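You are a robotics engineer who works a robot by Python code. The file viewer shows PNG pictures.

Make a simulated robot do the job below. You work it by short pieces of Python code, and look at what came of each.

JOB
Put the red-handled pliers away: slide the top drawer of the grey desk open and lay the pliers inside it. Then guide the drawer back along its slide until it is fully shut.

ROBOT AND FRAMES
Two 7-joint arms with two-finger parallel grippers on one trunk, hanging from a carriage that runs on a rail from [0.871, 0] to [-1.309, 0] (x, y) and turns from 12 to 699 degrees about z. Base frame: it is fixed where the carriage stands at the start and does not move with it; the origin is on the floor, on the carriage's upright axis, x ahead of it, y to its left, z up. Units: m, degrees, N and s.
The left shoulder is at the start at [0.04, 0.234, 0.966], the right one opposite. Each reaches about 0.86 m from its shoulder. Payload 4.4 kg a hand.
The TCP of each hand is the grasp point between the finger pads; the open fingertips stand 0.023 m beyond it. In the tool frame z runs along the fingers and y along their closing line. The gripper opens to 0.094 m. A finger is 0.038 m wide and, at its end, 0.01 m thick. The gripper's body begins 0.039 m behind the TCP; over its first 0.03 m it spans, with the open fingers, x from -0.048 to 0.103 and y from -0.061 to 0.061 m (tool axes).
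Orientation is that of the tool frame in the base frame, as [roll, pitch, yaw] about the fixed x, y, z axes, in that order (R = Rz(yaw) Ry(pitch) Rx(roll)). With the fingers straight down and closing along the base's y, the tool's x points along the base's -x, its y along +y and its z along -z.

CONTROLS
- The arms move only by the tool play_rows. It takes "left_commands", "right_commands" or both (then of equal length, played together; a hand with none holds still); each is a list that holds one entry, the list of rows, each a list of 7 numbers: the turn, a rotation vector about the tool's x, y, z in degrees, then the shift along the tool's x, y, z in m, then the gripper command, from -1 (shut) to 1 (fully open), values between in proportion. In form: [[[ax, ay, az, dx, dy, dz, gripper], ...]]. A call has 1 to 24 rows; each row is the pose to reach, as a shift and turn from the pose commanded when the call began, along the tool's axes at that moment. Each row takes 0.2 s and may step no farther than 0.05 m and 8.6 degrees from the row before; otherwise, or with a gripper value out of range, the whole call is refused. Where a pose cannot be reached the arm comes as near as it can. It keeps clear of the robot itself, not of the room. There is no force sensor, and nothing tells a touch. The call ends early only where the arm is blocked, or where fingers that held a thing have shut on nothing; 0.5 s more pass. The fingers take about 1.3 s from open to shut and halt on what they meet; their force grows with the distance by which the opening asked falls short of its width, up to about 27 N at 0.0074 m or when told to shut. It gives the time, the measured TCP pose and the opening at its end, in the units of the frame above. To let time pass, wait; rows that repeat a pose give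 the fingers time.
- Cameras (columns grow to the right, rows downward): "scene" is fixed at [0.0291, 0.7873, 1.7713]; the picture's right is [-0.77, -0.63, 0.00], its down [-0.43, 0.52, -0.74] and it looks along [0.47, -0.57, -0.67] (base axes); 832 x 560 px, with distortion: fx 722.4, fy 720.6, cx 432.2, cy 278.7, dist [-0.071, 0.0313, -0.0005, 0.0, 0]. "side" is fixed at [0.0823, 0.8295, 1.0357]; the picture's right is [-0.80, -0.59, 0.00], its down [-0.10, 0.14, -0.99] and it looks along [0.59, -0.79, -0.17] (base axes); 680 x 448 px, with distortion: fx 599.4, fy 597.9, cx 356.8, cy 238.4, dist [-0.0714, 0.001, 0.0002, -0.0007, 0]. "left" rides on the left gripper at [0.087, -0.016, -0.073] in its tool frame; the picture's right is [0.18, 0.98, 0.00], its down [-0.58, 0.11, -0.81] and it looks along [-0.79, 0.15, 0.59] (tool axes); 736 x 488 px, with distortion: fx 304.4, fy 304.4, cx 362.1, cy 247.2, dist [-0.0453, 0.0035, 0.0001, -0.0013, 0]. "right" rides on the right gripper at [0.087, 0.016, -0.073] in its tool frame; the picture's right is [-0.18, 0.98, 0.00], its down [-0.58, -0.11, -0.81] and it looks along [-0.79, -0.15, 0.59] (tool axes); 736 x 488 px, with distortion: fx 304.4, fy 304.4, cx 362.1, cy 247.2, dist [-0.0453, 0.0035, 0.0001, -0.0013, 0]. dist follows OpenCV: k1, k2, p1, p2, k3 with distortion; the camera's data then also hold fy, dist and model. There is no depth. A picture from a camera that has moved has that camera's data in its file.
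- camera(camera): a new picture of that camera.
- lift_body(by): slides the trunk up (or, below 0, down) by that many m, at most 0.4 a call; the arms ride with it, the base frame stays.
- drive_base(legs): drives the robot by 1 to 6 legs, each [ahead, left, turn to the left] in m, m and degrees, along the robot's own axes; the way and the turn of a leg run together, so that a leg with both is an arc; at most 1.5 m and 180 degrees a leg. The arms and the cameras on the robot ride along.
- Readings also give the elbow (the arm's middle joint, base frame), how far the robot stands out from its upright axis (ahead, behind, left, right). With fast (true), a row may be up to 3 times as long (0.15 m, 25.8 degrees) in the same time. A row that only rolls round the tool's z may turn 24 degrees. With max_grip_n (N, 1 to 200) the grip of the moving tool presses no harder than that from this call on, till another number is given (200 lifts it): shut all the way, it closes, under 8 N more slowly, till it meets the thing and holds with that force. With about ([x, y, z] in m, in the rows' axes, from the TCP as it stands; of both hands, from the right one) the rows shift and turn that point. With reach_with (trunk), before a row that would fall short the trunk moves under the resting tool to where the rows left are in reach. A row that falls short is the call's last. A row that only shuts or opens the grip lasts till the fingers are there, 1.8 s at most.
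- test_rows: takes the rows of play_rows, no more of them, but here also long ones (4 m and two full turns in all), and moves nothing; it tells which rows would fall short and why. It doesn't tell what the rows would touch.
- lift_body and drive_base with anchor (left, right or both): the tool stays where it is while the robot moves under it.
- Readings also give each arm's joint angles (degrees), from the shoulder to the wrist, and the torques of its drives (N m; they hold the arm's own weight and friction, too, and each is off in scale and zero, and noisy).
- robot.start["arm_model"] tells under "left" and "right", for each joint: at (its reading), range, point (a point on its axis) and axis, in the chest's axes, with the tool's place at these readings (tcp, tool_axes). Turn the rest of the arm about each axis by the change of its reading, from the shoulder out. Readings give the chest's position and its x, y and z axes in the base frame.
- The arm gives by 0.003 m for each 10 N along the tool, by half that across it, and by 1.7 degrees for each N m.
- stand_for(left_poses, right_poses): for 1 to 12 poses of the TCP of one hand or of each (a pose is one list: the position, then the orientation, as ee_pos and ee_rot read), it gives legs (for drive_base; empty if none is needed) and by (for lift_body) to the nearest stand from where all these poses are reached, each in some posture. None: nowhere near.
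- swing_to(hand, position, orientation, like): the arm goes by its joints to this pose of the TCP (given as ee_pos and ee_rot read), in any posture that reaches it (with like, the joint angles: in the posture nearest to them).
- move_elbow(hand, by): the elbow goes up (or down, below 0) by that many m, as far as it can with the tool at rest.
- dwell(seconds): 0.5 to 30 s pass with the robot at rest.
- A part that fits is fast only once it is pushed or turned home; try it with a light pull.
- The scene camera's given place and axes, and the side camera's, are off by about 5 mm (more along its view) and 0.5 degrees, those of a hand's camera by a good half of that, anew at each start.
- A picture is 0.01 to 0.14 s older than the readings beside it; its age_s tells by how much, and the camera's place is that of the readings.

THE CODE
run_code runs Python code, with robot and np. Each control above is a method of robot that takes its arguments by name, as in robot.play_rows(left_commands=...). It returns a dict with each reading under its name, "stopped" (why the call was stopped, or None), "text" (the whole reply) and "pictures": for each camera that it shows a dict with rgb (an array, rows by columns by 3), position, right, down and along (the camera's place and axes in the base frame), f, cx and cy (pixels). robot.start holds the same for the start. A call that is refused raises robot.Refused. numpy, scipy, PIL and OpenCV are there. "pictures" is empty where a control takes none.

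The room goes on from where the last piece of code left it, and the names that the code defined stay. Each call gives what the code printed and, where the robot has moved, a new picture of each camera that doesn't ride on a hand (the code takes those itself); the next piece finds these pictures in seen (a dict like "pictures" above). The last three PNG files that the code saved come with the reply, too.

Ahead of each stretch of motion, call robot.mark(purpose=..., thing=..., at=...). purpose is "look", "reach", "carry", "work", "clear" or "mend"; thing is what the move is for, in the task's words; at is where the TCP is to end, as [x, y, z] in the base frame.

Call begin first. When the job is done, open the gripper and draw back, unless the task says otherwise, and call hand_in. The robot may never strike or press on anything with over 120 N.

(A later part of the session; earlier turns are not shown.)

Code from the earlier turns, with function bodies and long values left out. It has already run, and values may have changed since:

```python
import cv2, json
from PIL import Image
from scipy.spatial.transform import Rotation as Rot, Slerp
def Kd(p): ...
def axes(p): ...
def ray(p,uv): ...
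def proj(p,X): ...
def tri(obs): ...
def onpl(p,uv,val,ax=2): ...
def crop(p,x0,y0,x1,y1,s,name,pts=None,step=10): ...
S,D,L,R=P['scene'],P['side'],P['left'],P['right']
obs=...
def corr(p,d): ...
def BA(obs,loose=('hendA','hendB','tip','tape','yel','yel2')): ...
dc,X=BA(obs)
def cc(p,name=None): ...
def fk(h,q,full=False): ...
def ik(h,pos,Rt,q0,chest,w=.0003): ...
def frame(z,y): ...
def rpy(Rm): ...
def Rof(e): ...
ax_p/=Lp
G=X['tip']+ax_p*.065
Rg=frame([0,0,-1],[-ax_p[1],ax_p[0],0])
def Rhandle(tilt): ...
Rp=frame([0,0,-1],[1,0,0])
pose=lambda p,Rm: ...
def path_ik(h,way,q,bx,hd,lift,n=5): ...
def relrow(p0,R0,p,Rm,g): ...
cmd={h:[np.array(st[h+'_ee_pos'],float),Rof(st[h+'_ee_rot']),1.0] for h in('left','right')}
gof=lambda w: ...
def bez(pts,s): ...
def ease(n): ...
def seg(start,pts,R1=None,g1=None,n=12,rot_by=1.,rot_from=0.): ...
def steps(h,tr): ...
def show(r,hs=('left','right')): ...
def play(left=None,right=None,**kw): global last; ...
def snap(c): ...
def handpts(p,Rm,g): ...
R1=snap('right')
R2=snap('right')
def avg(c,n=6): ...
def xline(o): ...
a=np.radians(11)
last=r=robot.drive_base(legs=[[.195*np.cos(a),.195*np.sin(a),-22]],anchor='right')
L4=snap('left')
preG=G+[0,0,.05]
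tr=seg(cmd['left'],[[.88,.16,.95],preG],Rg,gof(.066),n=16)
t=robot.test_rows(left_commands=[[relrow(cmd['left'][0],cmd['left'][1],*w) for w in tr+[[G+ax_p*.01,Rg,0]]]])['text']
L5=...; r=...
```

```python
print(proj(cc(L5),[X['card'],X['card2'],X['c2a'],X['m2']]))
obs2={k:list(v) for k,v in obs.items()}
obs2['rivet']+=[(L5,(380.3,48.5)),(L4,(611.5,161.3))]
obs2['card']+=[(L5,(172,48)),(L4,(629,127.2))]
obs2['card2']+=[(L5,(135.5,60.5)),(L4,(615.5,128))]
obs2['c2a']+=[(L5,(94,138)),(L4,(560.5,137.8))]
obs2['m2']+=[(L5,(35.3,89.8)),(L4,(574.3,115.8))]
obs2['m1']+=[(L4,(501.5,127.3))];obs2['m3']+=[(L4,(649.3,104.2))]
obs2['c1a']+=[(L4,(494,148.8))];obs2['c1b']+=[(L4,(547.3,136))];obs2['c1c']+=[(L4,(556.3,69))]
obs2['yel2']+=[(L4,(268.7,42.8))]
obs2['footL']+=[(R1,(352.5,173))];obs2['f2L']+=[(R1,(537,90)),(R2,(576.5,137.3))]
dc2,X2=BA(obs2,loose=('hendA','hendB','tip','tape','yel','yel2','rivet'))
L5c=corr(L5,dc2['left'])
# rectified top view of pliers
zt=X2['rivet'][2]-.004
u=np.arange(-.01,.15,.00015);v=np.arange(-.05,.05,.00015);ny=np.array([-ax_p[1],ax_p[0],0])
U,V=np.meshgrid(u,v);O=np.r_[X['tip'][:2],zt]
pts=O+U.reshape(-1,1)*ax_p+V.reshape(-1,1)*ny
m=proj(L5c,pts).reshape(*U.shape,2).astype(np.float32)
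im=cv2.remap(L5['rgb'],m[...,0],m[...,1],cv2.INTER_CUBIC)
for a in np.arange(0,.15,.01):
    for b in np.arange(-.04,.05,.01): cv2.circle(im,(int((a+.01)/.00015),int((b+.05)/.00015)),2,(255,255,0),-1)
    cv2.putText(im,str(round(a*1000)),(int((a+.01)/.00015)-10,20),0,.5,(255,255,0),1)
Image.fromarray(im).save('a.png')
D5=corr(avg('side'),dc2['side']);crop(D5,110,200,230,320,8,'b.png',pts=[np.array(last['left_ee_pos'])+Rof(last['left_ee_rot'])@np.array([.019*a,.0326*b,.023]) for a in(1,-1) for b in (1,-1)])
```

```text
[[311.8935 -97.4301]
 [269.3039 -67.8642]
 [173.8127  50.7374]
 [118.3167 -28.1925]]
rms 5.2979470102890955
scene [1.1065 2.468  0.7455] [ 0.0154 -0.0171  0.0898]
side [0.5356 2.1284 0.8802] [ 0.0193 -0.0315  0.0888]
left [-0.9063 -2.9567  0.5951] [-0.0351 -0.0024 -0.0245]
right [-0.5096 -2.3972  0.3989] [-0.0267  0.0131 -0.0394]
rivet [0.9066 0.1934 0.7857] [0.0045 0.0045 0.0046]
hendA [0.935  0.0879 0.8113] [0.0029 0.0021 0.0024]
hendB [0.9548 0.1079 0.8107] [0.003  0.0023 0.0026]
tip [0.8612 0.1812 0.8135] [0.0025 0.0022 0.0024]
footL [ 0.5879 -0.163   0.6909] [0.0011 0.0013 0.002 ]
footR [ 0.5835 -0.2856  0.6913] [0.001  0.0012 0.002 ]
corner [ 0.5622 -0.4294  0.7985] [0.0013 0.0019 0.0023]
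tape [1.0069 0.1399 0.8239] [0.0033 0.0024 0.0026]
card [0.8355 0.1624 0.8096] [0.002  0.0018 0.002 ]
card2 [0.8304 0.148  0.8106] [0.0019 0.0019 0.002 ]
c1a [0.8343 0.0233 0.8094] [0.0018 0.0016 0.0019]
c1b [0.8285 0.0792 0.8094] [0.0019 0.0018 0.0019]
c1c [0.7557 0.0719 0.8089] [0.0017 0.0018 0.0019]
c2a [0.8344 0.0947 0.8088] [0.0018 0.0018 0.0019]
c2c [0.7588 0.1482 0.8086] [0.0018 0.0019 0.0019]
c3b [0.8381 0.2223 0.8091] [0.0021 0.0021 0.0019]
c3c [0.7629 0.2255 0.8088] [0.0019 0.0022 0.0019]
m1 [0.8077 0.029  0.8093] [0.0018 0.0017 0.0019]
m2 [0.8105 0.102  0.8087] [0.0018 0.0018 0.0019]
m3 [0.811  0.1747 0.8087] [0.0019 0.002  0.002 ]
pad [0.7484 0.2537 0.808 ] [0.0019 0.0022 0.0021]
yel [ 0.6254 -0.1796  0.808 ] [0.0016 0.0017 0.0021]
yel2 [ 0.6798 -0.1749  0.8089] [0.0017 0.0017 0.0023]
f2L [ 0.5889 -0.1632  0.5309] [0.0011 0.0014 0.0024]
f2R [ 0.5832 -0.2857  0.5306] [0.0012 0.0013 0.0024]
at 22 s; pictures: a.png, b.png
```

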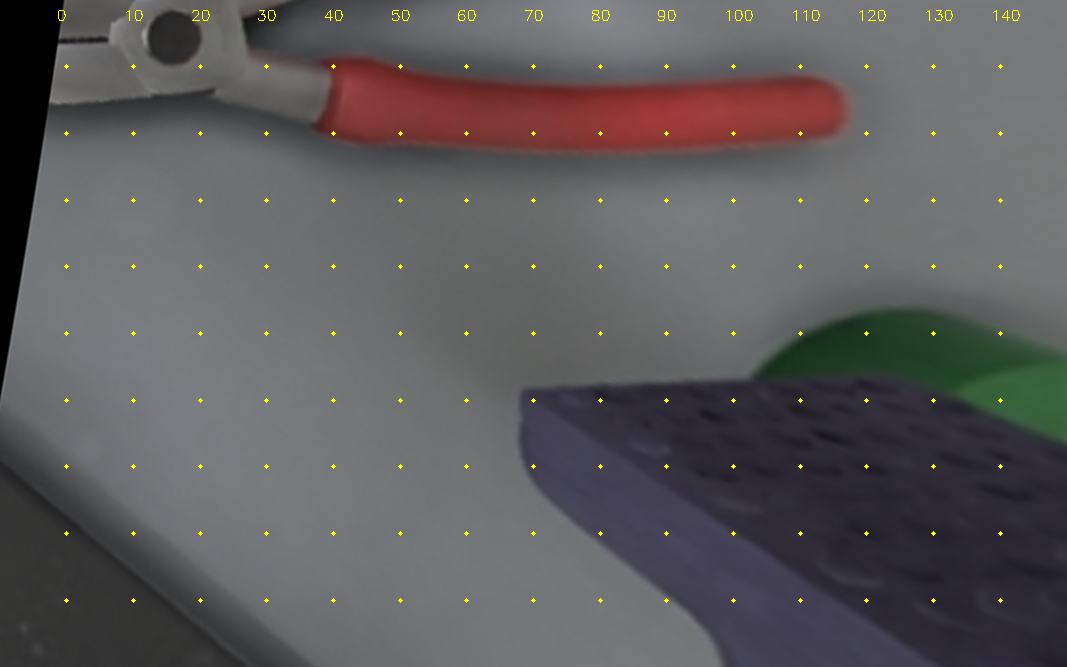

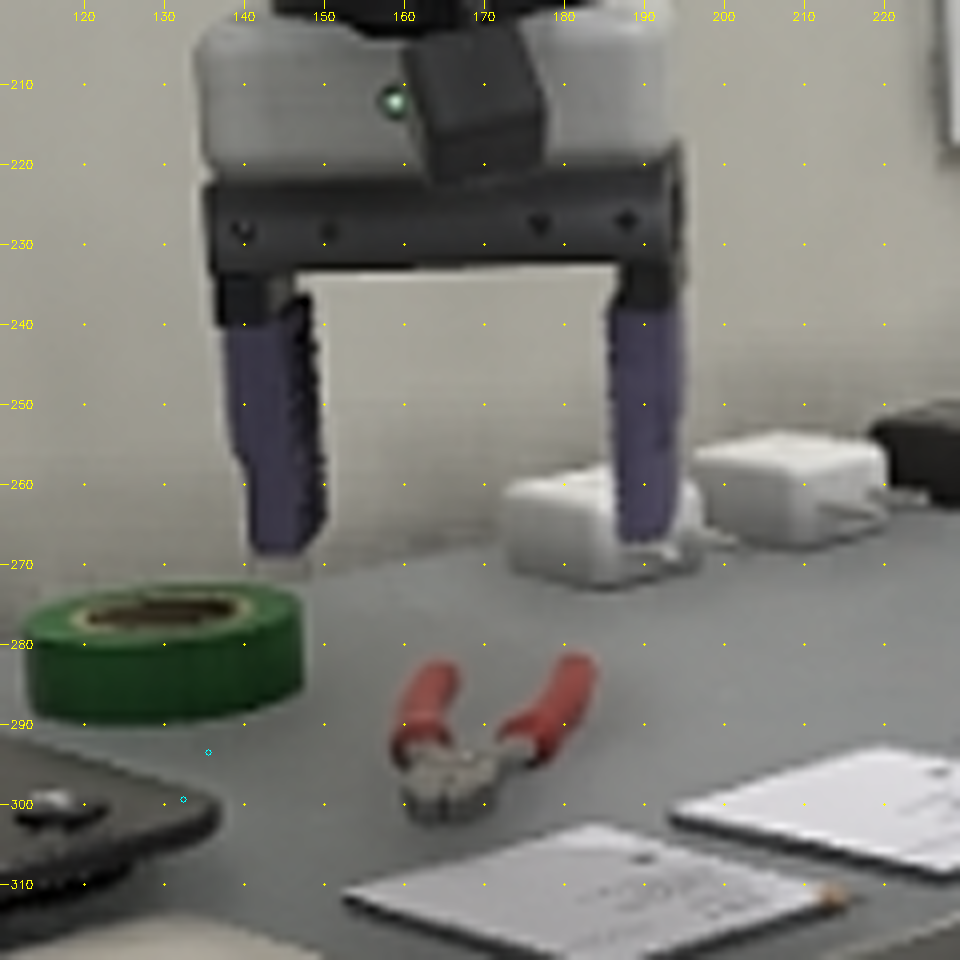

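```python
print(proj(cc(L5),[X['c2a'],X['c1b'],X['c1a'],X['m1']]))
for k in ['card','card2','c2a','m2']: obs2[k]=[o for o in obs2[k] if o[0] is not L5]
obs2['c2a']+=[(L5,(172,48))];obs2['c1b']+=[(L5,(136.5,60.5))];obs2['c1a']+=[(L5,(94.5,138.5))];obs2['m1']+=[(L5,(35.3,89.8))]
dc2,X2=BA(obs2,loose=('hendA','hendB','tip','tape','yel','yel2','rivet'))
L5c=corr(L5,dc2['left'])
zt=X2['rivet'][2]-.005
O=np.r_[X['tip'][:2],zt]
pts=O+U.reshape(-1,1)*ax_p+V.reshape(-1,1)*ny
m=proj(L5c,pts).reshape(*U.shape,2).astype(np.float32)
im=cv2.remap(L5['rgb'],m[...,0],m[...,1],cv2.INTER_CUBIC)
for a in np.arange(0,.15,.01):
    for b in np.arange(-.04,.05,.01): cv2.circle(im,(int((a+.01)/.00015),int((b+.05)/.00015)),2,(255,255,0),-1)
    cv2.putText(im,str(round(a*1000)),(int((a+.01)/.00015)-10,20),0,.5,(255,255,0),1)
Image.fromarray(im).save('a.png')
D5=corr(avg('side'),dc2['side']);crop(D5,110,200,230,320,8,'b.png',pts=[np.array(last['left_ee_pos'])+Rof(last['left_ee_rot'])@np.array([.019*a,.0326*b,.023]) for a in(1,-1) for b in (1,-1)])
```

```text
[[173.8127  50.7374]
 [139.5317  60.3127]
 [ 98.6763 139.6279]
 [ 40.2541  92.0323]]
rms 0.4960010551295715
scene [ 0.2006  0.4389 -0.9649] [0.0047 0.0003 0.003 ]
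side [ 0.0953 -0.246   0.0682] [0.0017 0.0007 0.0008]
left [ 0.1895  0.045  -0.0709] [-0.0003  0.0005  0.0031]
right [-0.1285  0.0042 -0.0136] [ 0.0004  0.0012 -0.    ]
rivet [0.9235 0.2365 0.7693] [0.0011 0.0009 0.0015]
hendA [0.9856 0.1598 0.7648] [0.0023 0.0015 0.0018]
hendB [1.0063 0.1823 0.7646] [0.0023 0.0017 0.0019]
tip [0.9025 0.2565 0.769 ] [0.0018 0.0015 0.0016]
footL [ 0.6188 -0.1215  0.6446] [0.0006 0.0007 0.0009]
footR [ 0.6189 -0.2495  0.6447] [0.0006 0.0007 0.001 ]
corner [ 0.5994 -0.398   0.7586] [0.001  0.0012 0.0016]
tape [1.0616 0.219  0.7784] [0.0025 0.0017 0.002 ]
card [0.8754 0.2388 0.7643] [0.001 0.001 0.001]
card2 [0.8734 0.2225 0.7644] [0.001 0.001 0.001]
c1a [0.8793 0.0846 0.7643] [0.0007 0.0008 0.0009]
c1b [0.8715 0.1445 0.7645] [0.0008 0.0009 0.001 ]
c1c [0.7927 0.1332 0.7641] [0.0008 0.0009 0.001 ]
c2a [0.8775 0.1617 0.7642] [0.0008 0.0009 0.001 ]
c2c [0.7939 0.2159 0.7641] [0.0009 0.001  0.001 ]
c3b [0.876  0.2996 0.7643] [0.0011 0.0011 0.001 ]
c3c [0.7952 0.2991 0.7642] [0.001  0.0011 0.001 ]
m1 [0.8502 0.0894 0.7642] [0.0007 0.0008 0.0009]
m2 [0.8498 0.1686 0.7641] [0.0009 0.0009 0.001 ]
m3 [0.8482 0.2477 0.7642] [0.0009 0.001  0.001 ]
pad [0.7777 0.3291 0.7644] [0.001  0.0011 0.0011]
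yel [ 0.662  -0.1404  0.7647] [0.0013 0.0012 0.0017]
yel2 [ 0.7197 -0.1348  0.7656] [0.0012 0.0011 0.0017]
f2L [ 0.6187 -0.1215  0.4685] [0.0006 0.0007 0.0012]
f2R [ 0.6187 -0.2497  0.4685] [0.0007 0.0008 0.0012]
at 22 s; pictures: a.png, b.png
```

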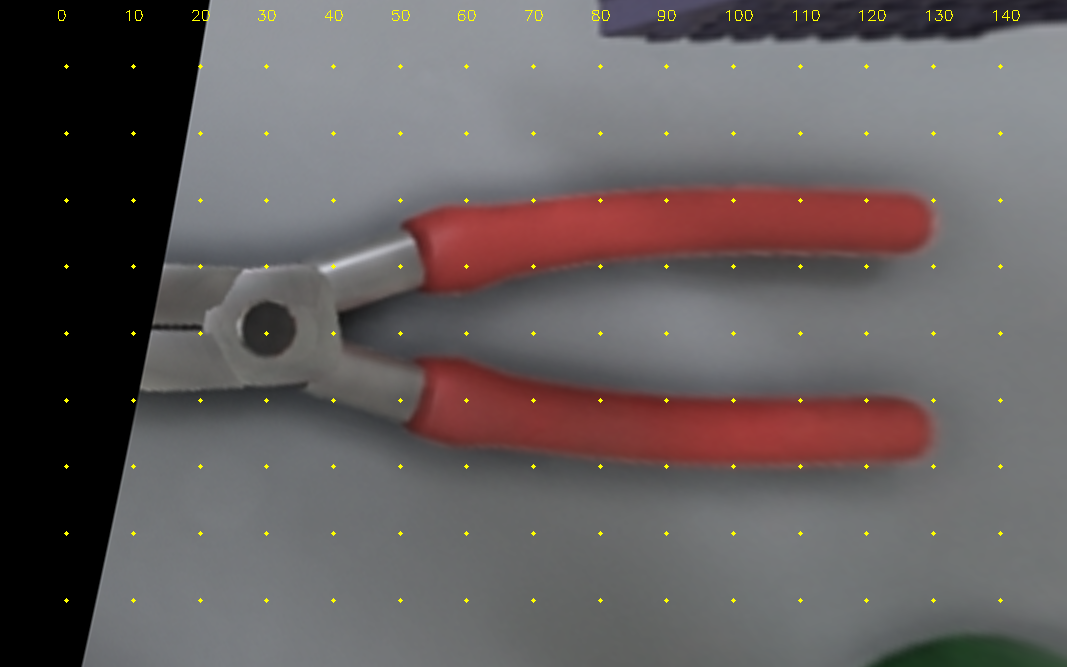

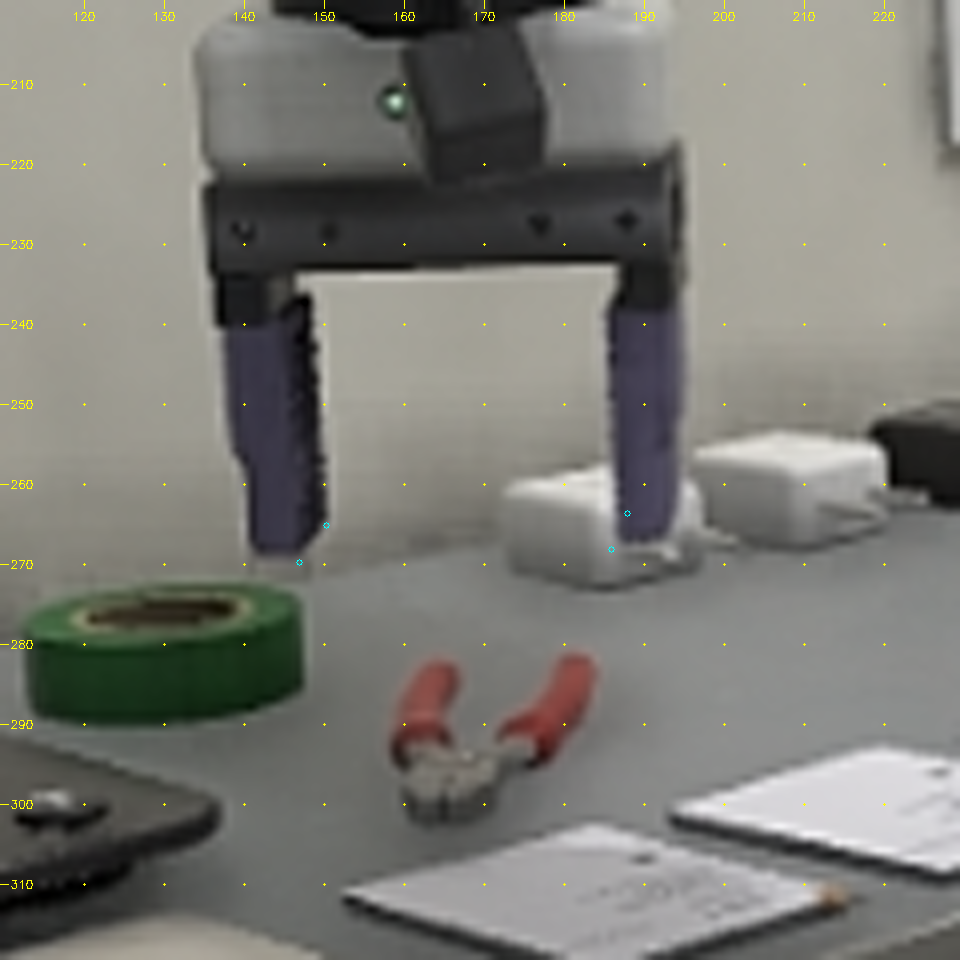

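```python
dc=dc2
G=O+ax_p*.062-ny*.0007;G[2]=.7852
robot.mark(purpose='reach',thing='red-handled pliers',at=G.tolist())
tr=seg(cmd['left'],[G],n=7)+[[G.copy(),Rg,-1.]]
r=play(left=tr)
grasp_meas=(np.array(r['left_ee_pos']),Rof(r['left_ee_rot']))
L6=avg('left',3);crop(cc(L6),0,0,736,488,2,'a.png',step=40)
D6=cc(avg('side'));crop(D6,110,220,230,320,8,'b.png')
```

```text
t 25.3 stopped None base [0.1949, 0.0003, -21.7] chest [0.1934, 0.0002, 1.1257]
left [0.9482, 0.214, 0.7836] [-179.8, -0.3, 137.2] open 0.0388 err [-0.0008 -0.     -0.0016] 
   q [68.5, 45.4, -80.0, 51.5, 81.8, -76.7, -15.5] tq [22.95, 2.82, 6.08, 0.63, 0.0, 0.32, 0.09] elbow [0.655, 0.3324, 1.0269]
at 25 s; pictures: scene, side, a.png, b.png
```

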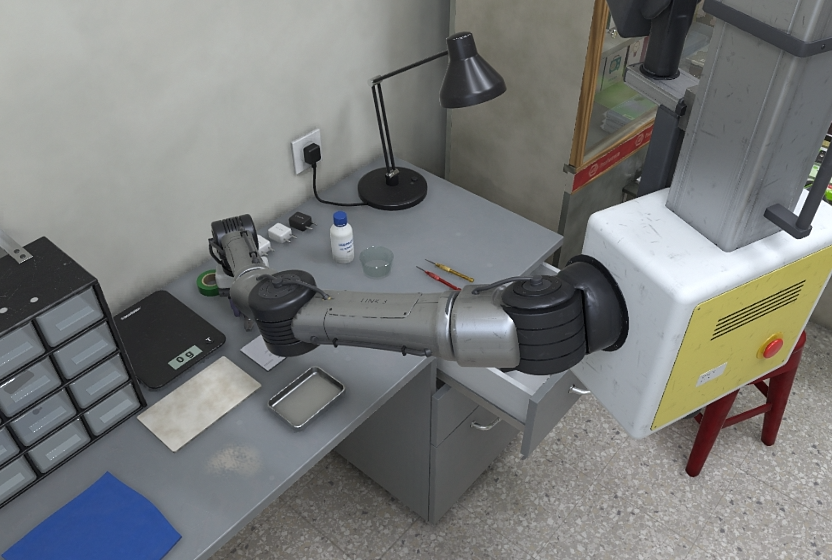

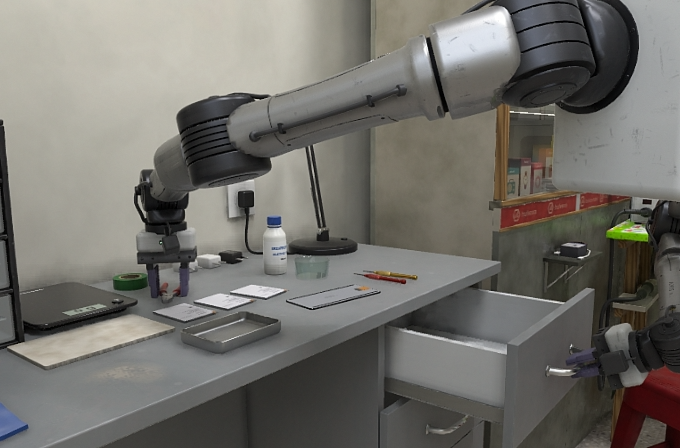

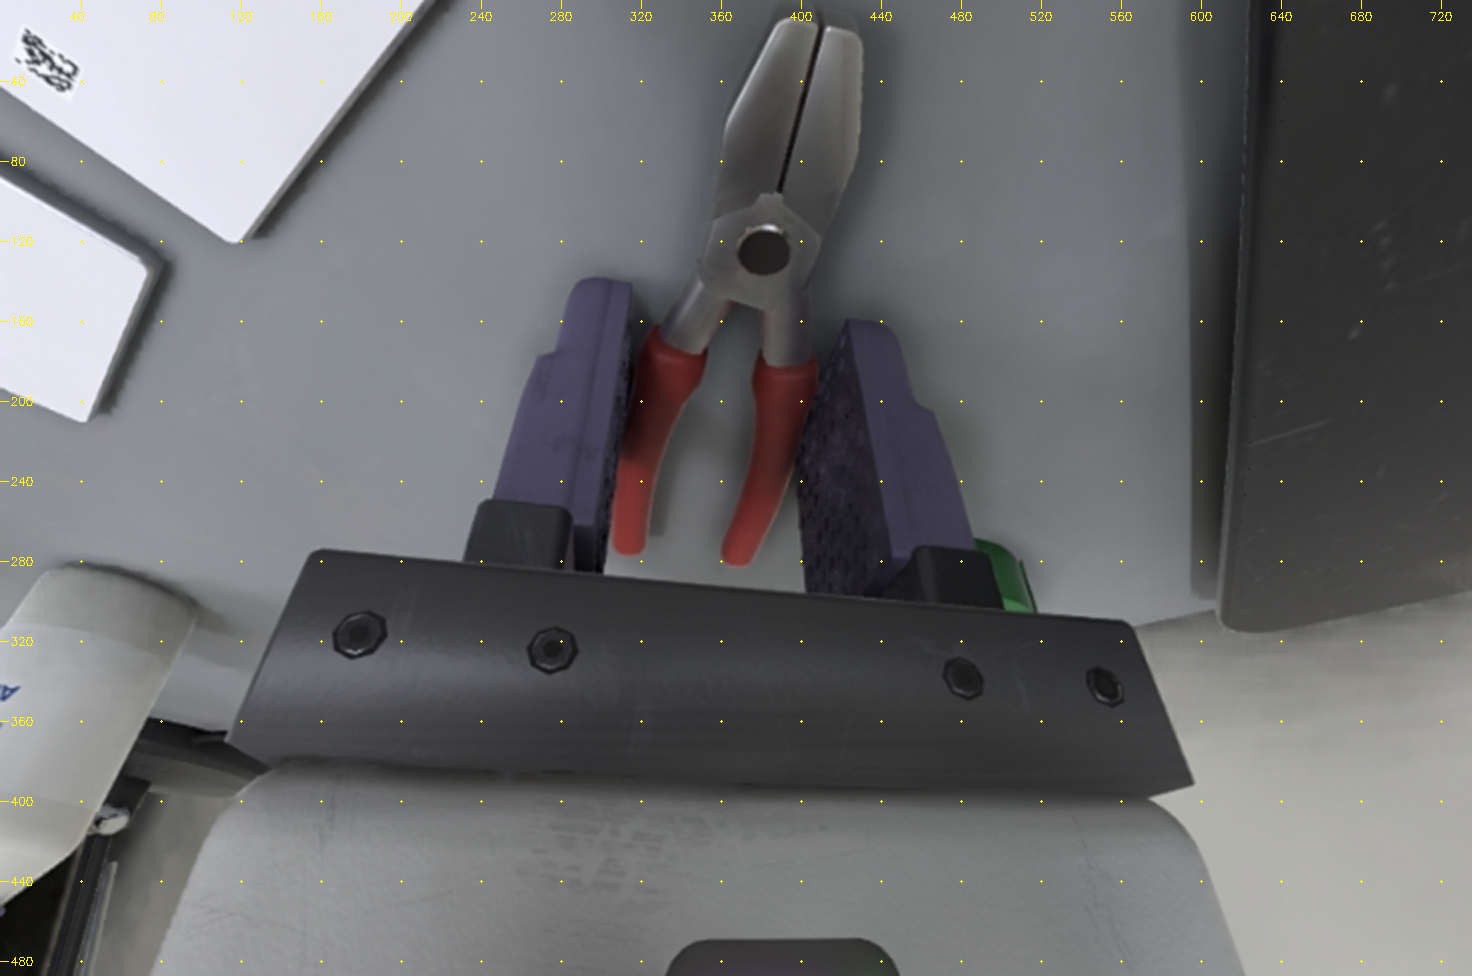

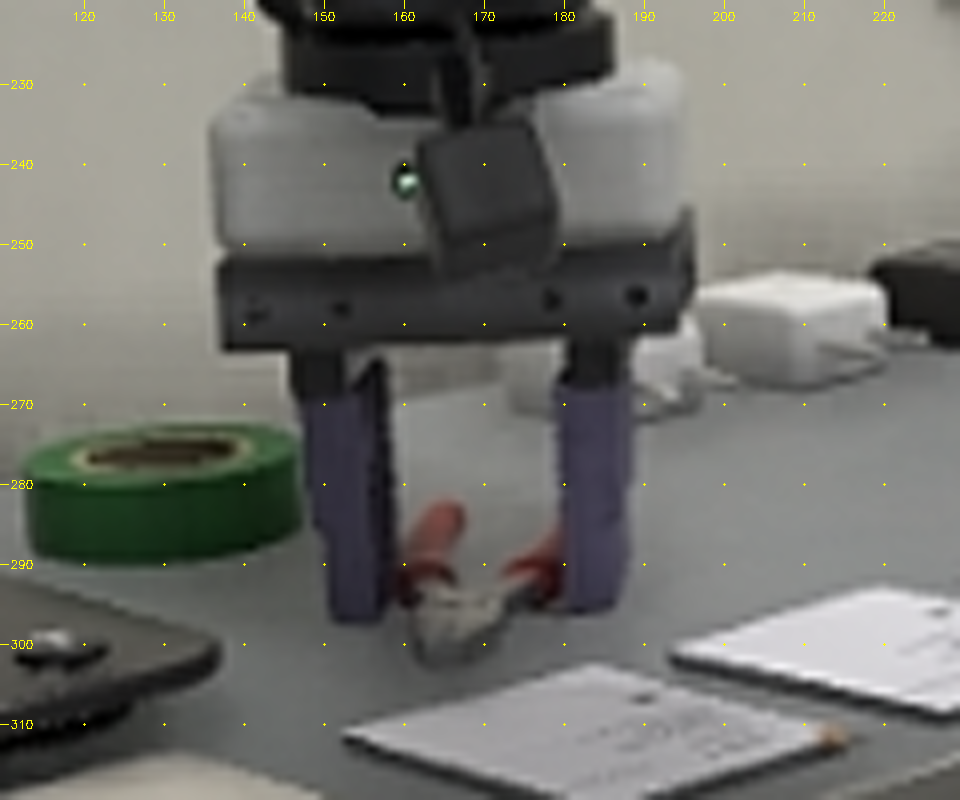

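```python
PL=np.array([.508,-.243,.619])
over=np.array([.508,-.243,.78])
tr=seg(cmd['left'],[G+[0,0,.14],[.64,.13,.93],[.508,-.235,.93],over],Rp,n=24,rot_from=.12,rot_by=.85)
print(steps('left',tr))
for w in tr[::2]: print(w[0].round(3),(w[0]+w[1]@[-.07,0,.023]).round(3))
tr2=seg(tr[-1],[PL],n=3)
t=robot.test_rows(left_commands=[[relrow(cmd['left'][0],cmd['left'][1],*w) for w in tr[1::2]+tr2]])['text'];print(t)
```

```text
(np.float64(0.06203729198389559), np.float64(4.245540983369758))
[0.949 0.214 0.788] [1.001 0.167 0.765]
[0.946 0.213 0.805] [0.998 0.166 0.782]
[0.931 0.208 0.835] [0.981 0.159 0.812]
[0.892 0.19  0.867] [0.938 0.137 0.844]
[0.825 0.15  0.894] [0.864 0.093 0.871]
[0.739 0.084 0.908] [0.771 0.021 0.885]
[ 0.654 -0.004  0.909] [ 0.675 -0.071  0.886]
[ 0.584 -0.097  0.894] [ 0.596 -0.165  0.871]
[ 0.539 -0.173  0.867] [ 0.544 -0.242  0.844]
[ 0.517 -0.22   0.833] [ 0.518 -0.29   0.81 ]
[ 0.509 -0.239  0.802] [ 0.509 -0.309  0.779]
[ 0.508 -0.243  0.783] [ 0.508 -0.313  0.76 ]
every row is in reach
at 25 s; pictures: scene, side
```

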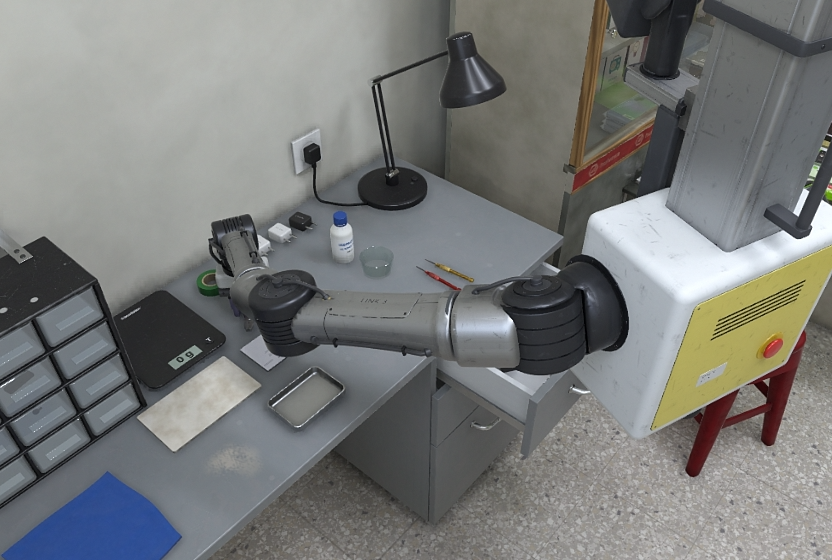

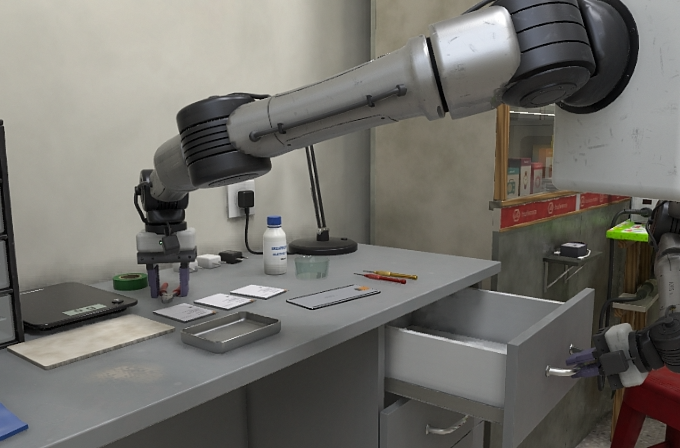

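```python
def seg2(start,pts,R1=None,g1=None,n=24,ramp=5,rot_from=0.,rot_by=1.):
    out=seg(start,pts,R1,g1,n,rot_by,rot_from)
    ss=np.linspace(0,1,400);C=np.array([bez([start[0]]+list(pts),s) for s in ss]);al=np.r_[0,np.cumsum(np.linalg.norm(np.diff(C,axis=0),axis=1))]
    k=np.arange(n)+.5;vv=np.sin(np.clip(np.minimum(k,n-k)/ramp,0,1)*np.pi/2);d=np.cumsum(vv)/vv.sum()*al[-1]
    for w,x in zip(out,d): w[0]=bez([start[0]]+list(pts),np.interp(x,al,ss))
    return out
tr=seg2(cmd['left'],[G+[0,0,.14],[.64,.13,.93],[.508,-.235,.93],over],Rp,n=24,ramp=7,rot_from=.12,rot_by=.85)
print(steps('left',tr))
robot.mark(purpose='carry',thing='red-handled pliers',at=PL.tolist())
r=play(left=tr);show(r,['right'])
L7=avg('left',4);crop(cc(L7),0,0,736,488,2,'a.png',step=40,pts=[[.42,-.345,.593],[.5,-.345,.593],[.6,-.345,.593],[.42,-.345,.70],[.508,-.243,.593],[.508,-.311,.593],[.508,-.18,.593]])
D7=cc(avg('side'));crop(D7,400,170,620,400,5,'b.png')
```

```text
(np.float64(0.03990708458845403), np.float64(4.245540983369758))
t 30.5 stopped None base [0.1949, 0.0003, -21.7] chest [0.1933, 0.0002, 1.1253]
left [0.5056, -0.2409, 0.7791] [179.8, 0.0, 89.8] open 0.038 err [-0.0024  0.0021 -0.0009] 
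   q [65.5, 2.2, -94.5, 96.1, 64.9, -87.7, 26.8] tq [18.97, -3.14, 7.45, 3.44, -0.06, 0.17, 0.08] elbow [0.6252, 0.0603, 0.9696]
t 30.5 stopped None base [0.1949, 0.0003, -21.7] chest [0.1933, 0.0002, 1.1253]
right [0.3481, -0.1856, 0.6453] [-114.7, 0.6, -90.0] open 0.0115 err [ 0.0011 -0.0003  0.0001] 
   q [40.1, 32.0, -135.3, 117.5, -52.6, -91.5, 24.6] tq [8.23, 1.3, 0.29, 6.3, -0.82, -0.26, -0.19] elbow [0.2609, -0.4723, 0.8576]
at 31 s; pictures: scene, side, a.png, b.png
```

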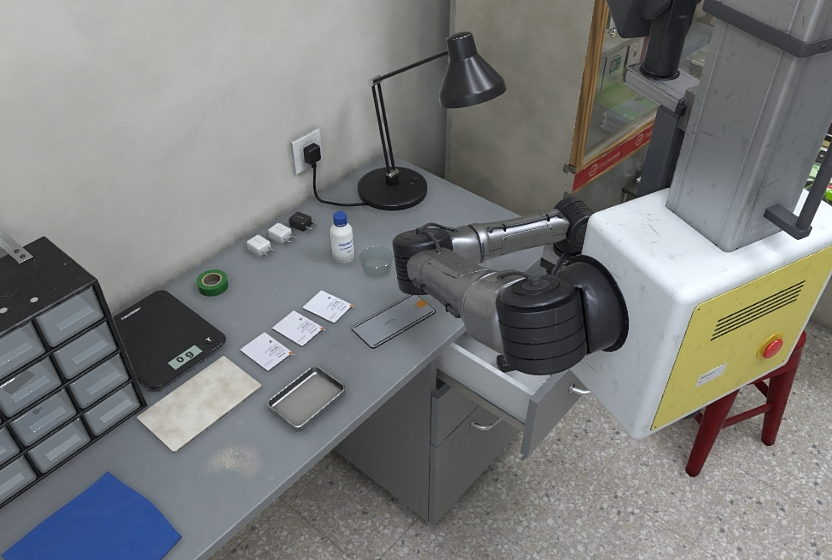

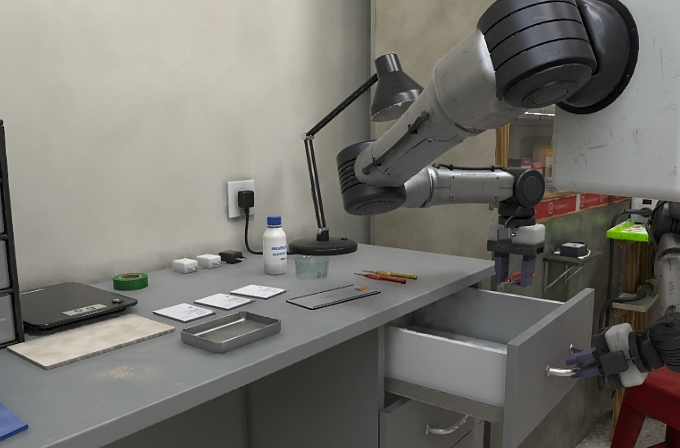

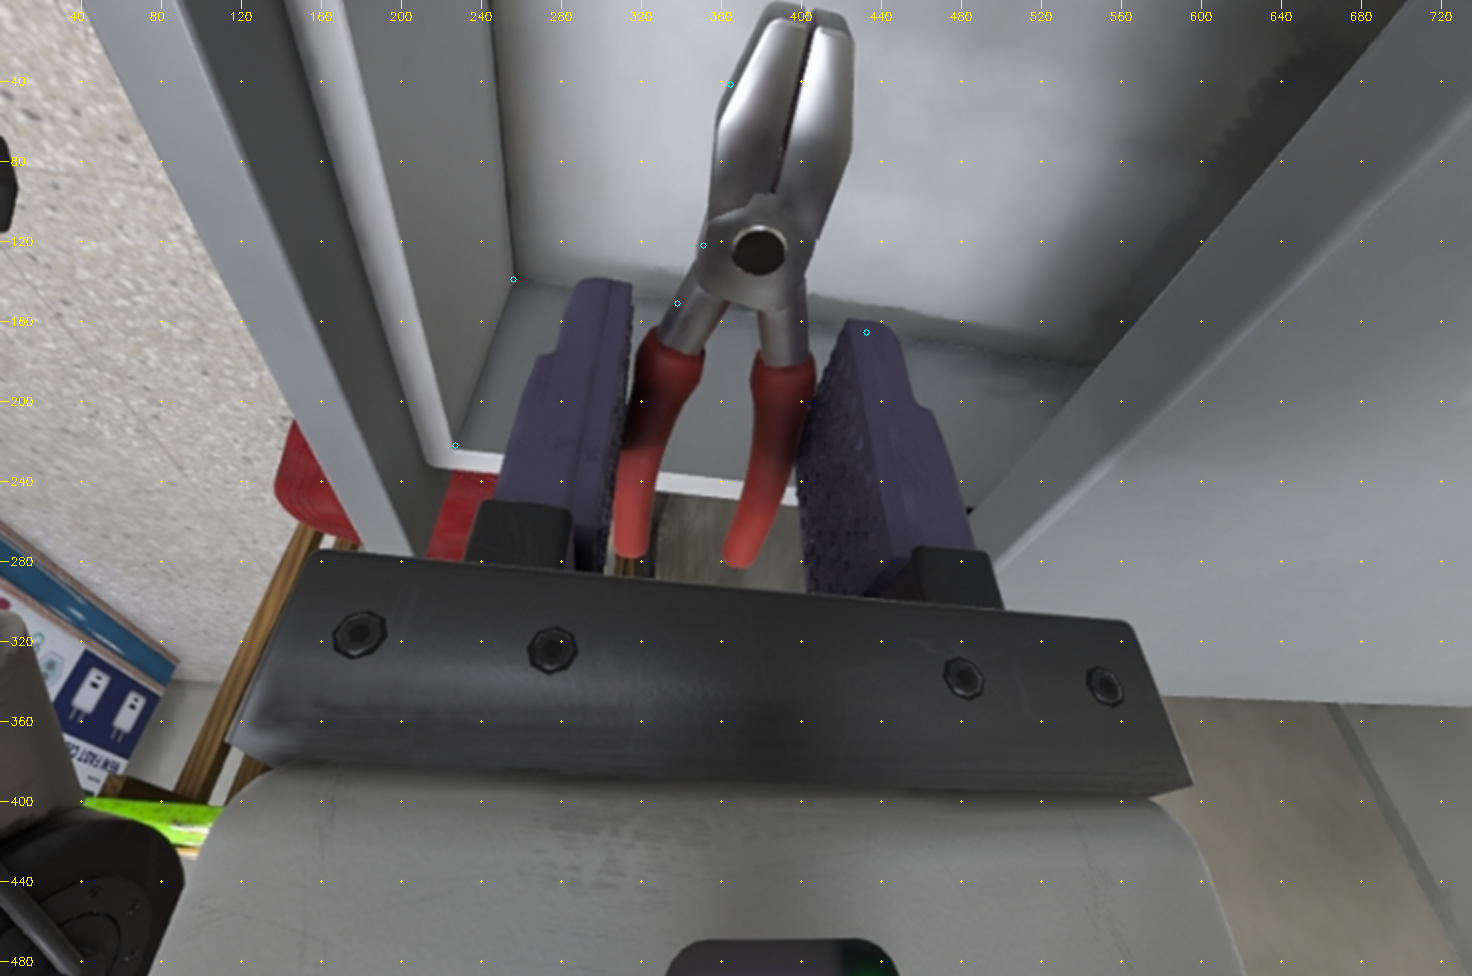

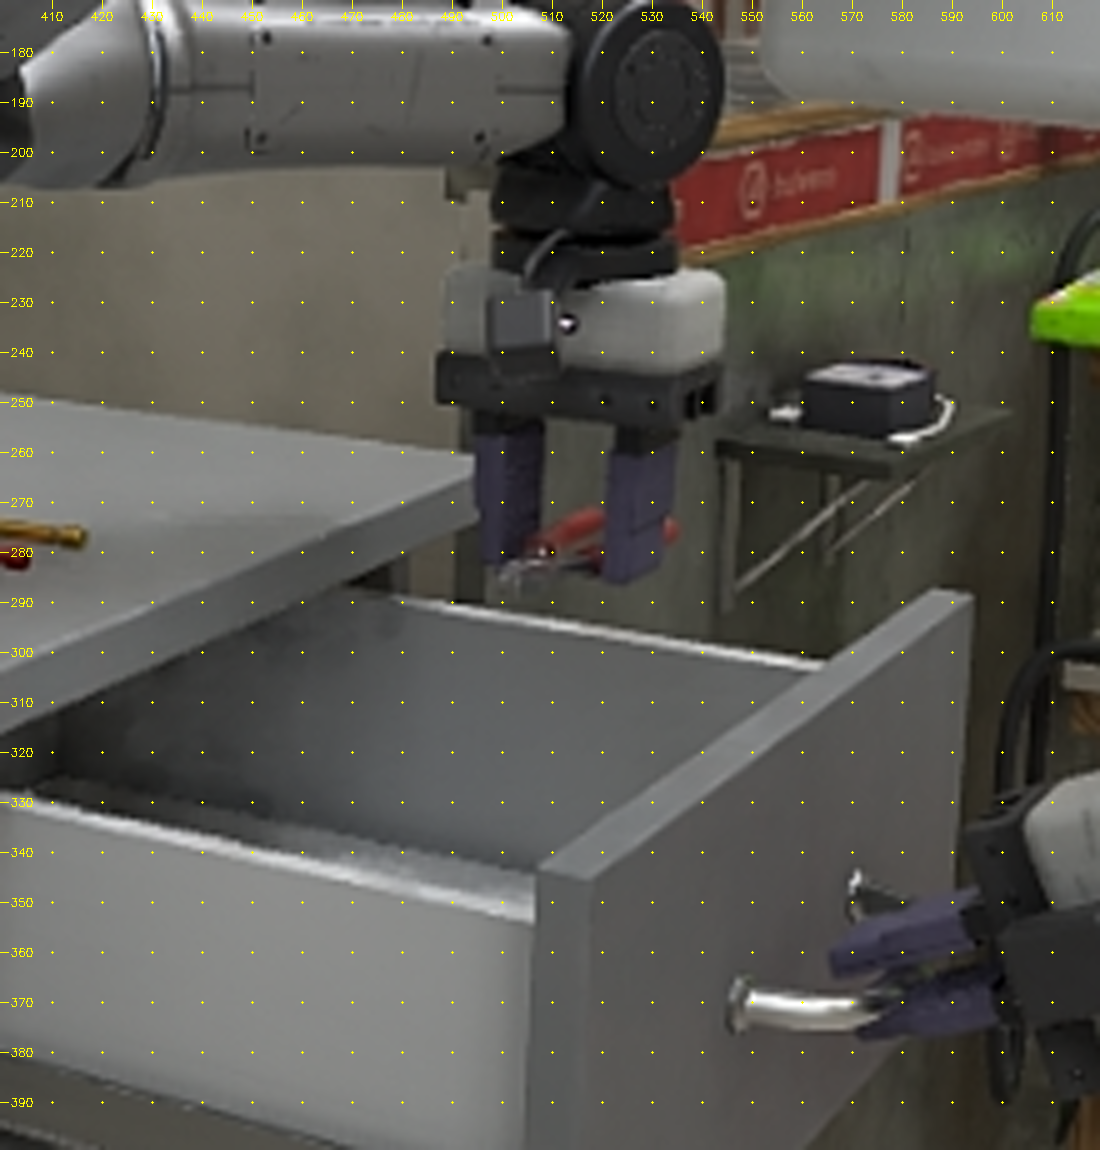

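```python
Sn,Dn,L7c=cc(S),cc(D),cc(L7)
print('floor',xline([(Sn,(560,311.7)),(Dn,(480,337.3)),(L7c,(265,140))]),xline([(Dn,(480,337.3)),(L7c,(500,176.5))]))
print('wall top',xline([(Sn,(580,284.2)),(Dn,(520,297.2)),(L7c,(360,238.5))]))
print('inner front',onpl(L7c,(227,223.5),.70),'desk edge',onpl(L7c,(600,183),.76))
Rb=np.array(last['chest axes']).T;c=np.array(last['chest position']);q=np.array(last['left_joint angles'])
for z in np.linspace(.78,.618,5):
    q,e,_=ik('left',Rb.T@(np.array([.506,-.241,z])-c),Rb.T@Rp,q,np.zeros(3));J=fk('left',q,1)[2]@Rb.T+c;print(round(z,3),q.round(0),J[3].round(3))
sh,el,wr=J[1],J[3],J[5];u_=(wr-sh)/np.linalg.norm(wr-sh)
for a in range(-60,61,15):
    e_=sh+Rot.from_rotvec(u_*np.radians(a)).apply(el-sh)
    dd=lambda p: np.hypot(max(0,.599-p[0]),max(0,p[2]-.76))
    print(a,e_.round(3),round(dd(e_),3),round(min(dd(wr+(e_-wr)*s) for s in np.linspace(0,1,11)),3))
crop(D7,440,320,520,360,12,'a.png',pts=[[x,-.347,.593] for x in (.55,.6,.65)],step=5)
```

```text
floor [-0.343   0.5952] [-0.3436  0.5949]
wall top [-0.3467  0.6997]
inner front [ 0.4196 -0.3463  0.7   ] desk edge [ 0.5988 -0.2179  0.76  ]
0.78 [ 66.   2. -94.  96.  65. -88.  27.] [0.627 0.061 0.968]
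0.74 [ 63.   2. -97.  92.  62. -84.  25.] [0.618 0.063 0.949]
0.699 [ 60.   1. -99.  87.  60. -80.  23.] [0.606 0.062 0.931]
0.658 [  57.   -0. -101.   82.   57.  -76.   21.] [0.593 0.06  0.914]
0.618 [  53.   -2. -103.   75.   56.  -72.   18.] [0.577 0.056 0.897]
-60 [0.425 0.076 0.789] 0.177 0.095
-45 [0.471 0.083 0.804] 0.136 0.095
-30 [0.513 0.082 0.828] 0.11 0.095
-15 [0.549 0.073 0.86 ] 0.112 0.091
0 [0.577 0.056 0.897] 0.139 0.09
15 [0.593 0.032 0.936] 0.177 0.091
30 [0.598 0.004 0.976] 0.216 0.093
45 [ 0.591 -0.028  1.013] 0.253 0.095
60 [ 0.572 -0.06   1.044] 0.285 0.095
at 31 s; pictures: a.png
```

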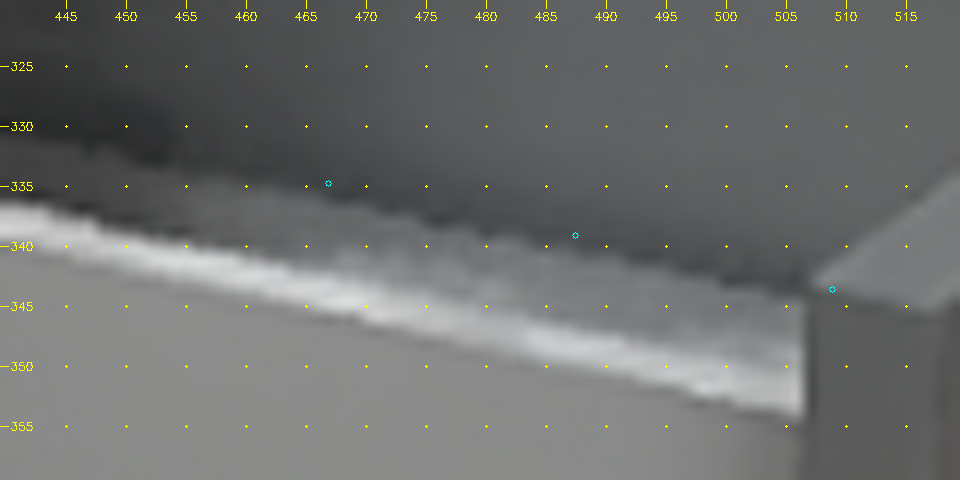

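```python
PL=np.array([.510,-.245,.6165])
robot.mark(purpose='carry',thing='red-handled pliers',at=PL.tolist())
r=play(left=seg(cmd['left'],[PL],n=13));show(r,['right'])
L8=avg('left',4);crop(cc(L8),0,0,736,488,2,'a.png',step=40,pts=[[.42,-.347,.592],[.5,-.347,.592],[.6,-.347,.592],[.42,-.25,.592],[.42,-.2,.592]])
```

```text
t 33.4 stopped None base [0.1949, 0.0003, -21.7] chest [0.1933, 0.0002, 1.1259]
left [0.5078, -0.2446, 0.6154] [179.9, 0.1, 89.7] open 0.038 err [-0.0022  0.0004 -0.0011] 
   q [53.4, -2.2, -103.2, 73.7, 56.1, -71.2, 17.5] tq [17.64, -5.73, 6.11, 3.79, -0.02, 0.19, 0.03] elbow [0.5699, 0.0543, 0.8981]
t 33.4 stopped None base [0.1949, 0.0003, -21.7] chest [0.1933, 0.0002, 1.1259]
right [0.3481, -0.1856, 0.6453] [-114.7, 0.6, -90.0] open 0.0115 err [ 0.0011 -0.0003  0.0001] 
   q [40.0, 32.0, -135.3, 117.4, -52.6, -91.5, 24.7] tq [8.02, 1.61, 0.71, 6.22, -0.83, -0.3, -0.22] elbow [0.2591, -0.4697, 0.8615]
at 33 s; pictures: scene, side, a.png
```

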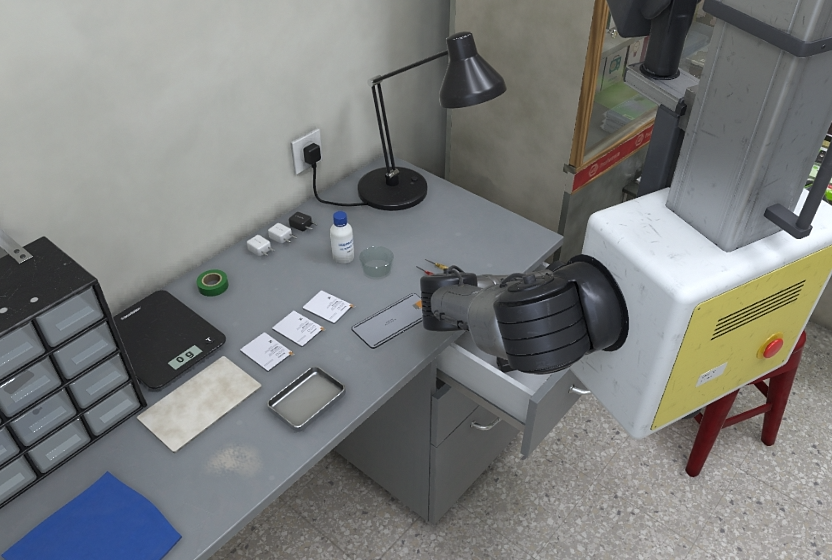

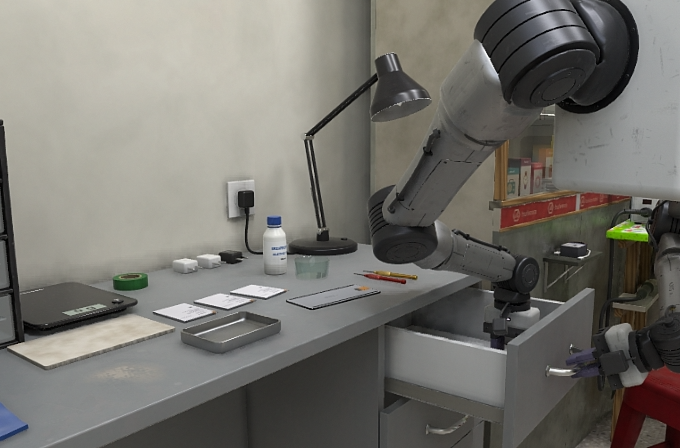

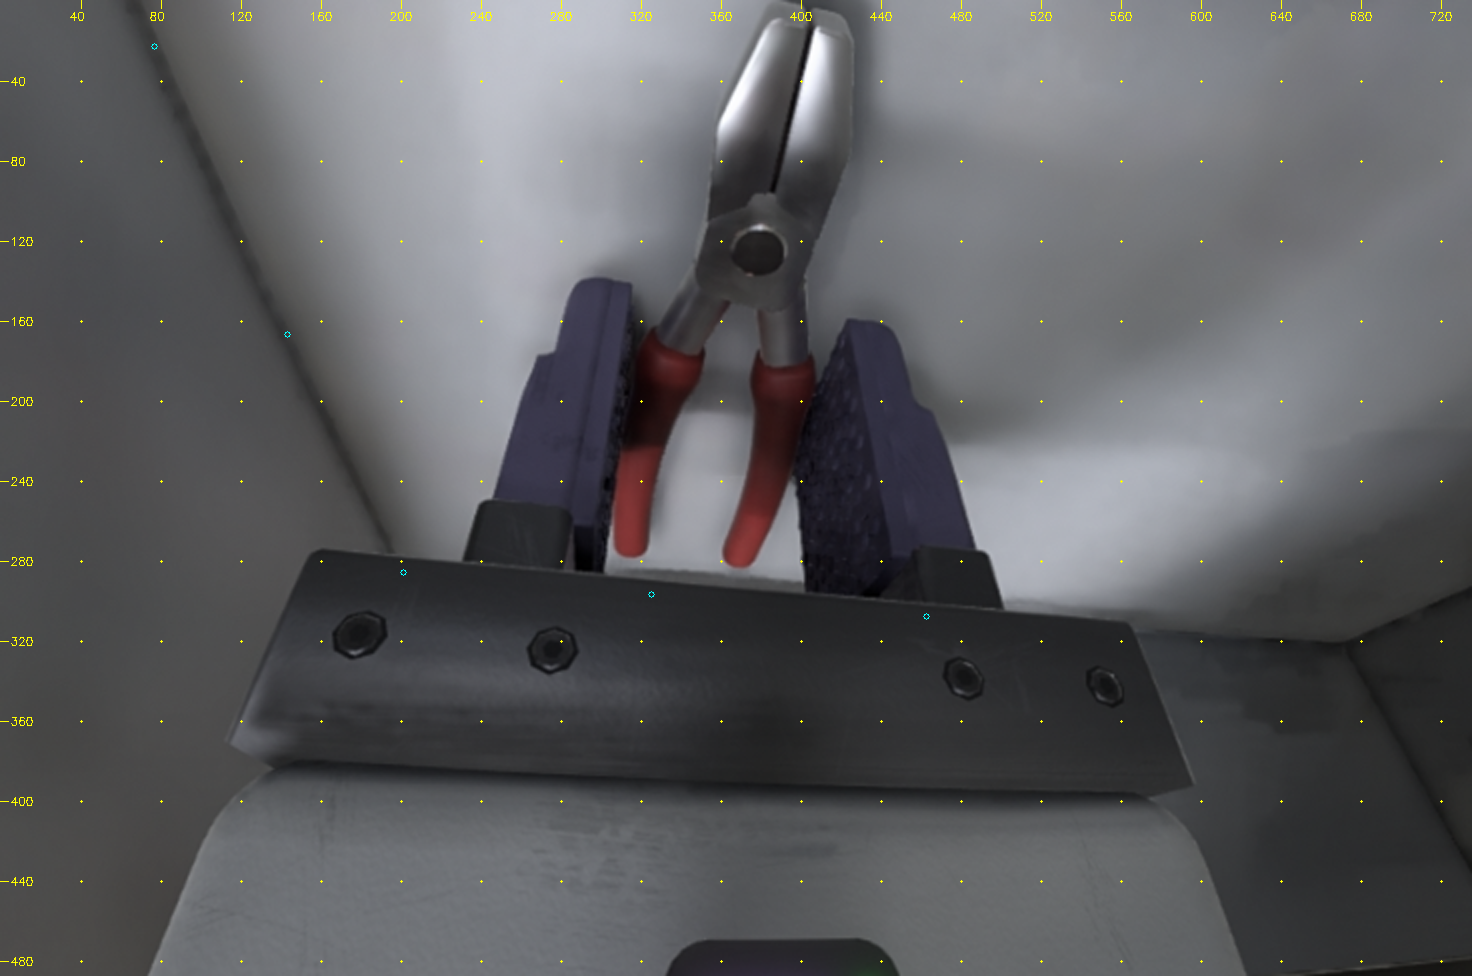

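```python
L8c=cc(L8)
for uv in [(600,315.3),(670,321)]: print(onpl(L8c,uv,-.3467,1))
print(xline([(L8c,(600,315.3)),(L7c,(500,176.5)),(L7c,(265,140))]))
for uv in [(103,82),(165,218)]: print(onpl(L8c,uv,.4196,0))
crop(L8c,480,280,736,360,5,'a.png',pts=[[x,-.3467,.59] for x in (.63,.66,.7,.75)])
```

```text
[ 0.7215 -0.3467  0.5897]
[ 0.796  -0.3467  0.5905]
[-0.3473  0.5894]
[ 0.4196 -0.2166  0.5917]
[ 0.4196 -0.2795  0.5931]
at 33 s; pictures: a.png
```

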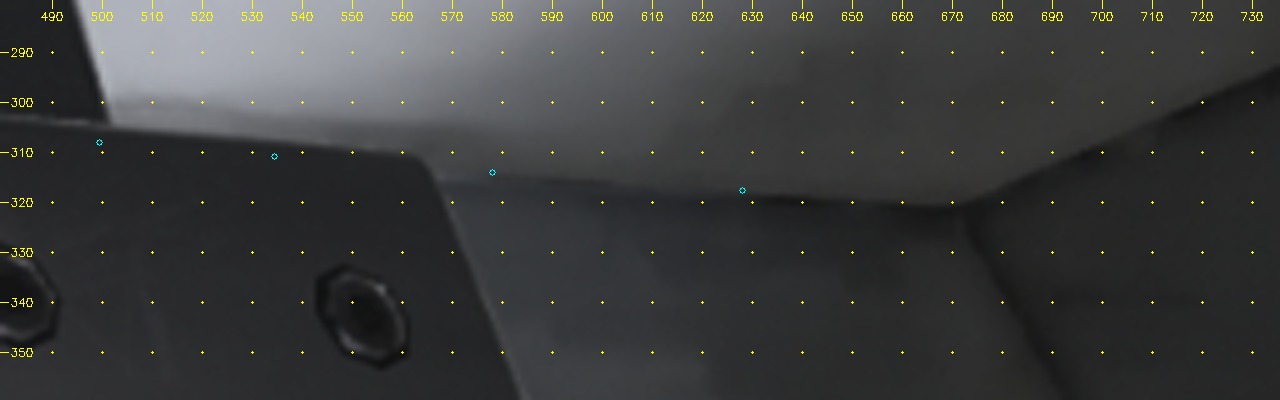

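```python
PL2=PL-[0,0,.0017]
robot.mark(purpose='carry',thing='red-handled pliers',at=PL2.tolist())
r=play(left=[[PL2,Rp,-1.]])
up=np.array([.515,-.12,.88])
robot.mark(purpose='clear',thing='red-handled pliers',at=up.tolist())
o_=[PL2.copy(),Rp,gof(.064)]
tr=[o_]+seg2(o_,[PL2+[0,0,.12],PL2+[0,0,.22],up],n=15,ramp=6)
print(steps('left',tr))
r=play(left=tr);show(r,['right'])
L9=avg('left',3);crop(cc(L9),0,0,736,488,2,'a.png',step=40,pts=[[.567,-.114,.618],[.547,-.146,.618],[.522,-.13,.618]])
```

```text
t 33.8 stopped None base [0.1949, 0.0003, -21.7] chest [0.1933, 0.0002, 1.126]
left [0.508, -0.2451, 0.615] [179.8, 0.0, 89.7] open 0.038 err [-0.002  -0.0001  0.0002] 
   q [53.4, -2.3, -103.2, 73.5, 56.1, -71.2, 17.4] tq [16.09, -5.93, 6.06, 3.37, 0.18, 0.22, 0.01] elbow [0.577, 0.0529, 0.8966]
(np.float64(0.029933455746251947), np.float64(0.0))
t 38.0 stopped None base [0.1949, 0.0003, -21.7] chest [0.1933, 0.0002, 1.1252]
left [0.514, -0.1186, 0.8789] [180.0, -0.1, 89.8] open 0.0644 err [-0.001   0.0014 -0.0011] 
   q [72.7, 19.9, -88.3, 124.0, 74.2, -95.6, 34.6] tq [18.08, -1.14, 6.85, 2.13, 0.24, 0.17, 0.0] elbow [0.6751, 0.1678, 1.0195]
t 38.0 stopped None base [0.1949, 0.0003, -21.7] chest [0.1933, 0.0002, 1.1252]
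right [0.348, -0.1856, 0.6453] [-114.6, 0.6, -89.9] open 0.0115 err [ 0.001  -0.0003  0.0001] 
   q [40.0, 32.1, -135.3, 117.5, -52.7, -91.5, 24.7] tq [8.18, 1.45, 0.85, 6.7, -0.8, -0.31, -0.26] elbow [0.2579, -0.4714, 0.8577]
at 38 s; pictures: scene, side, a.png
```

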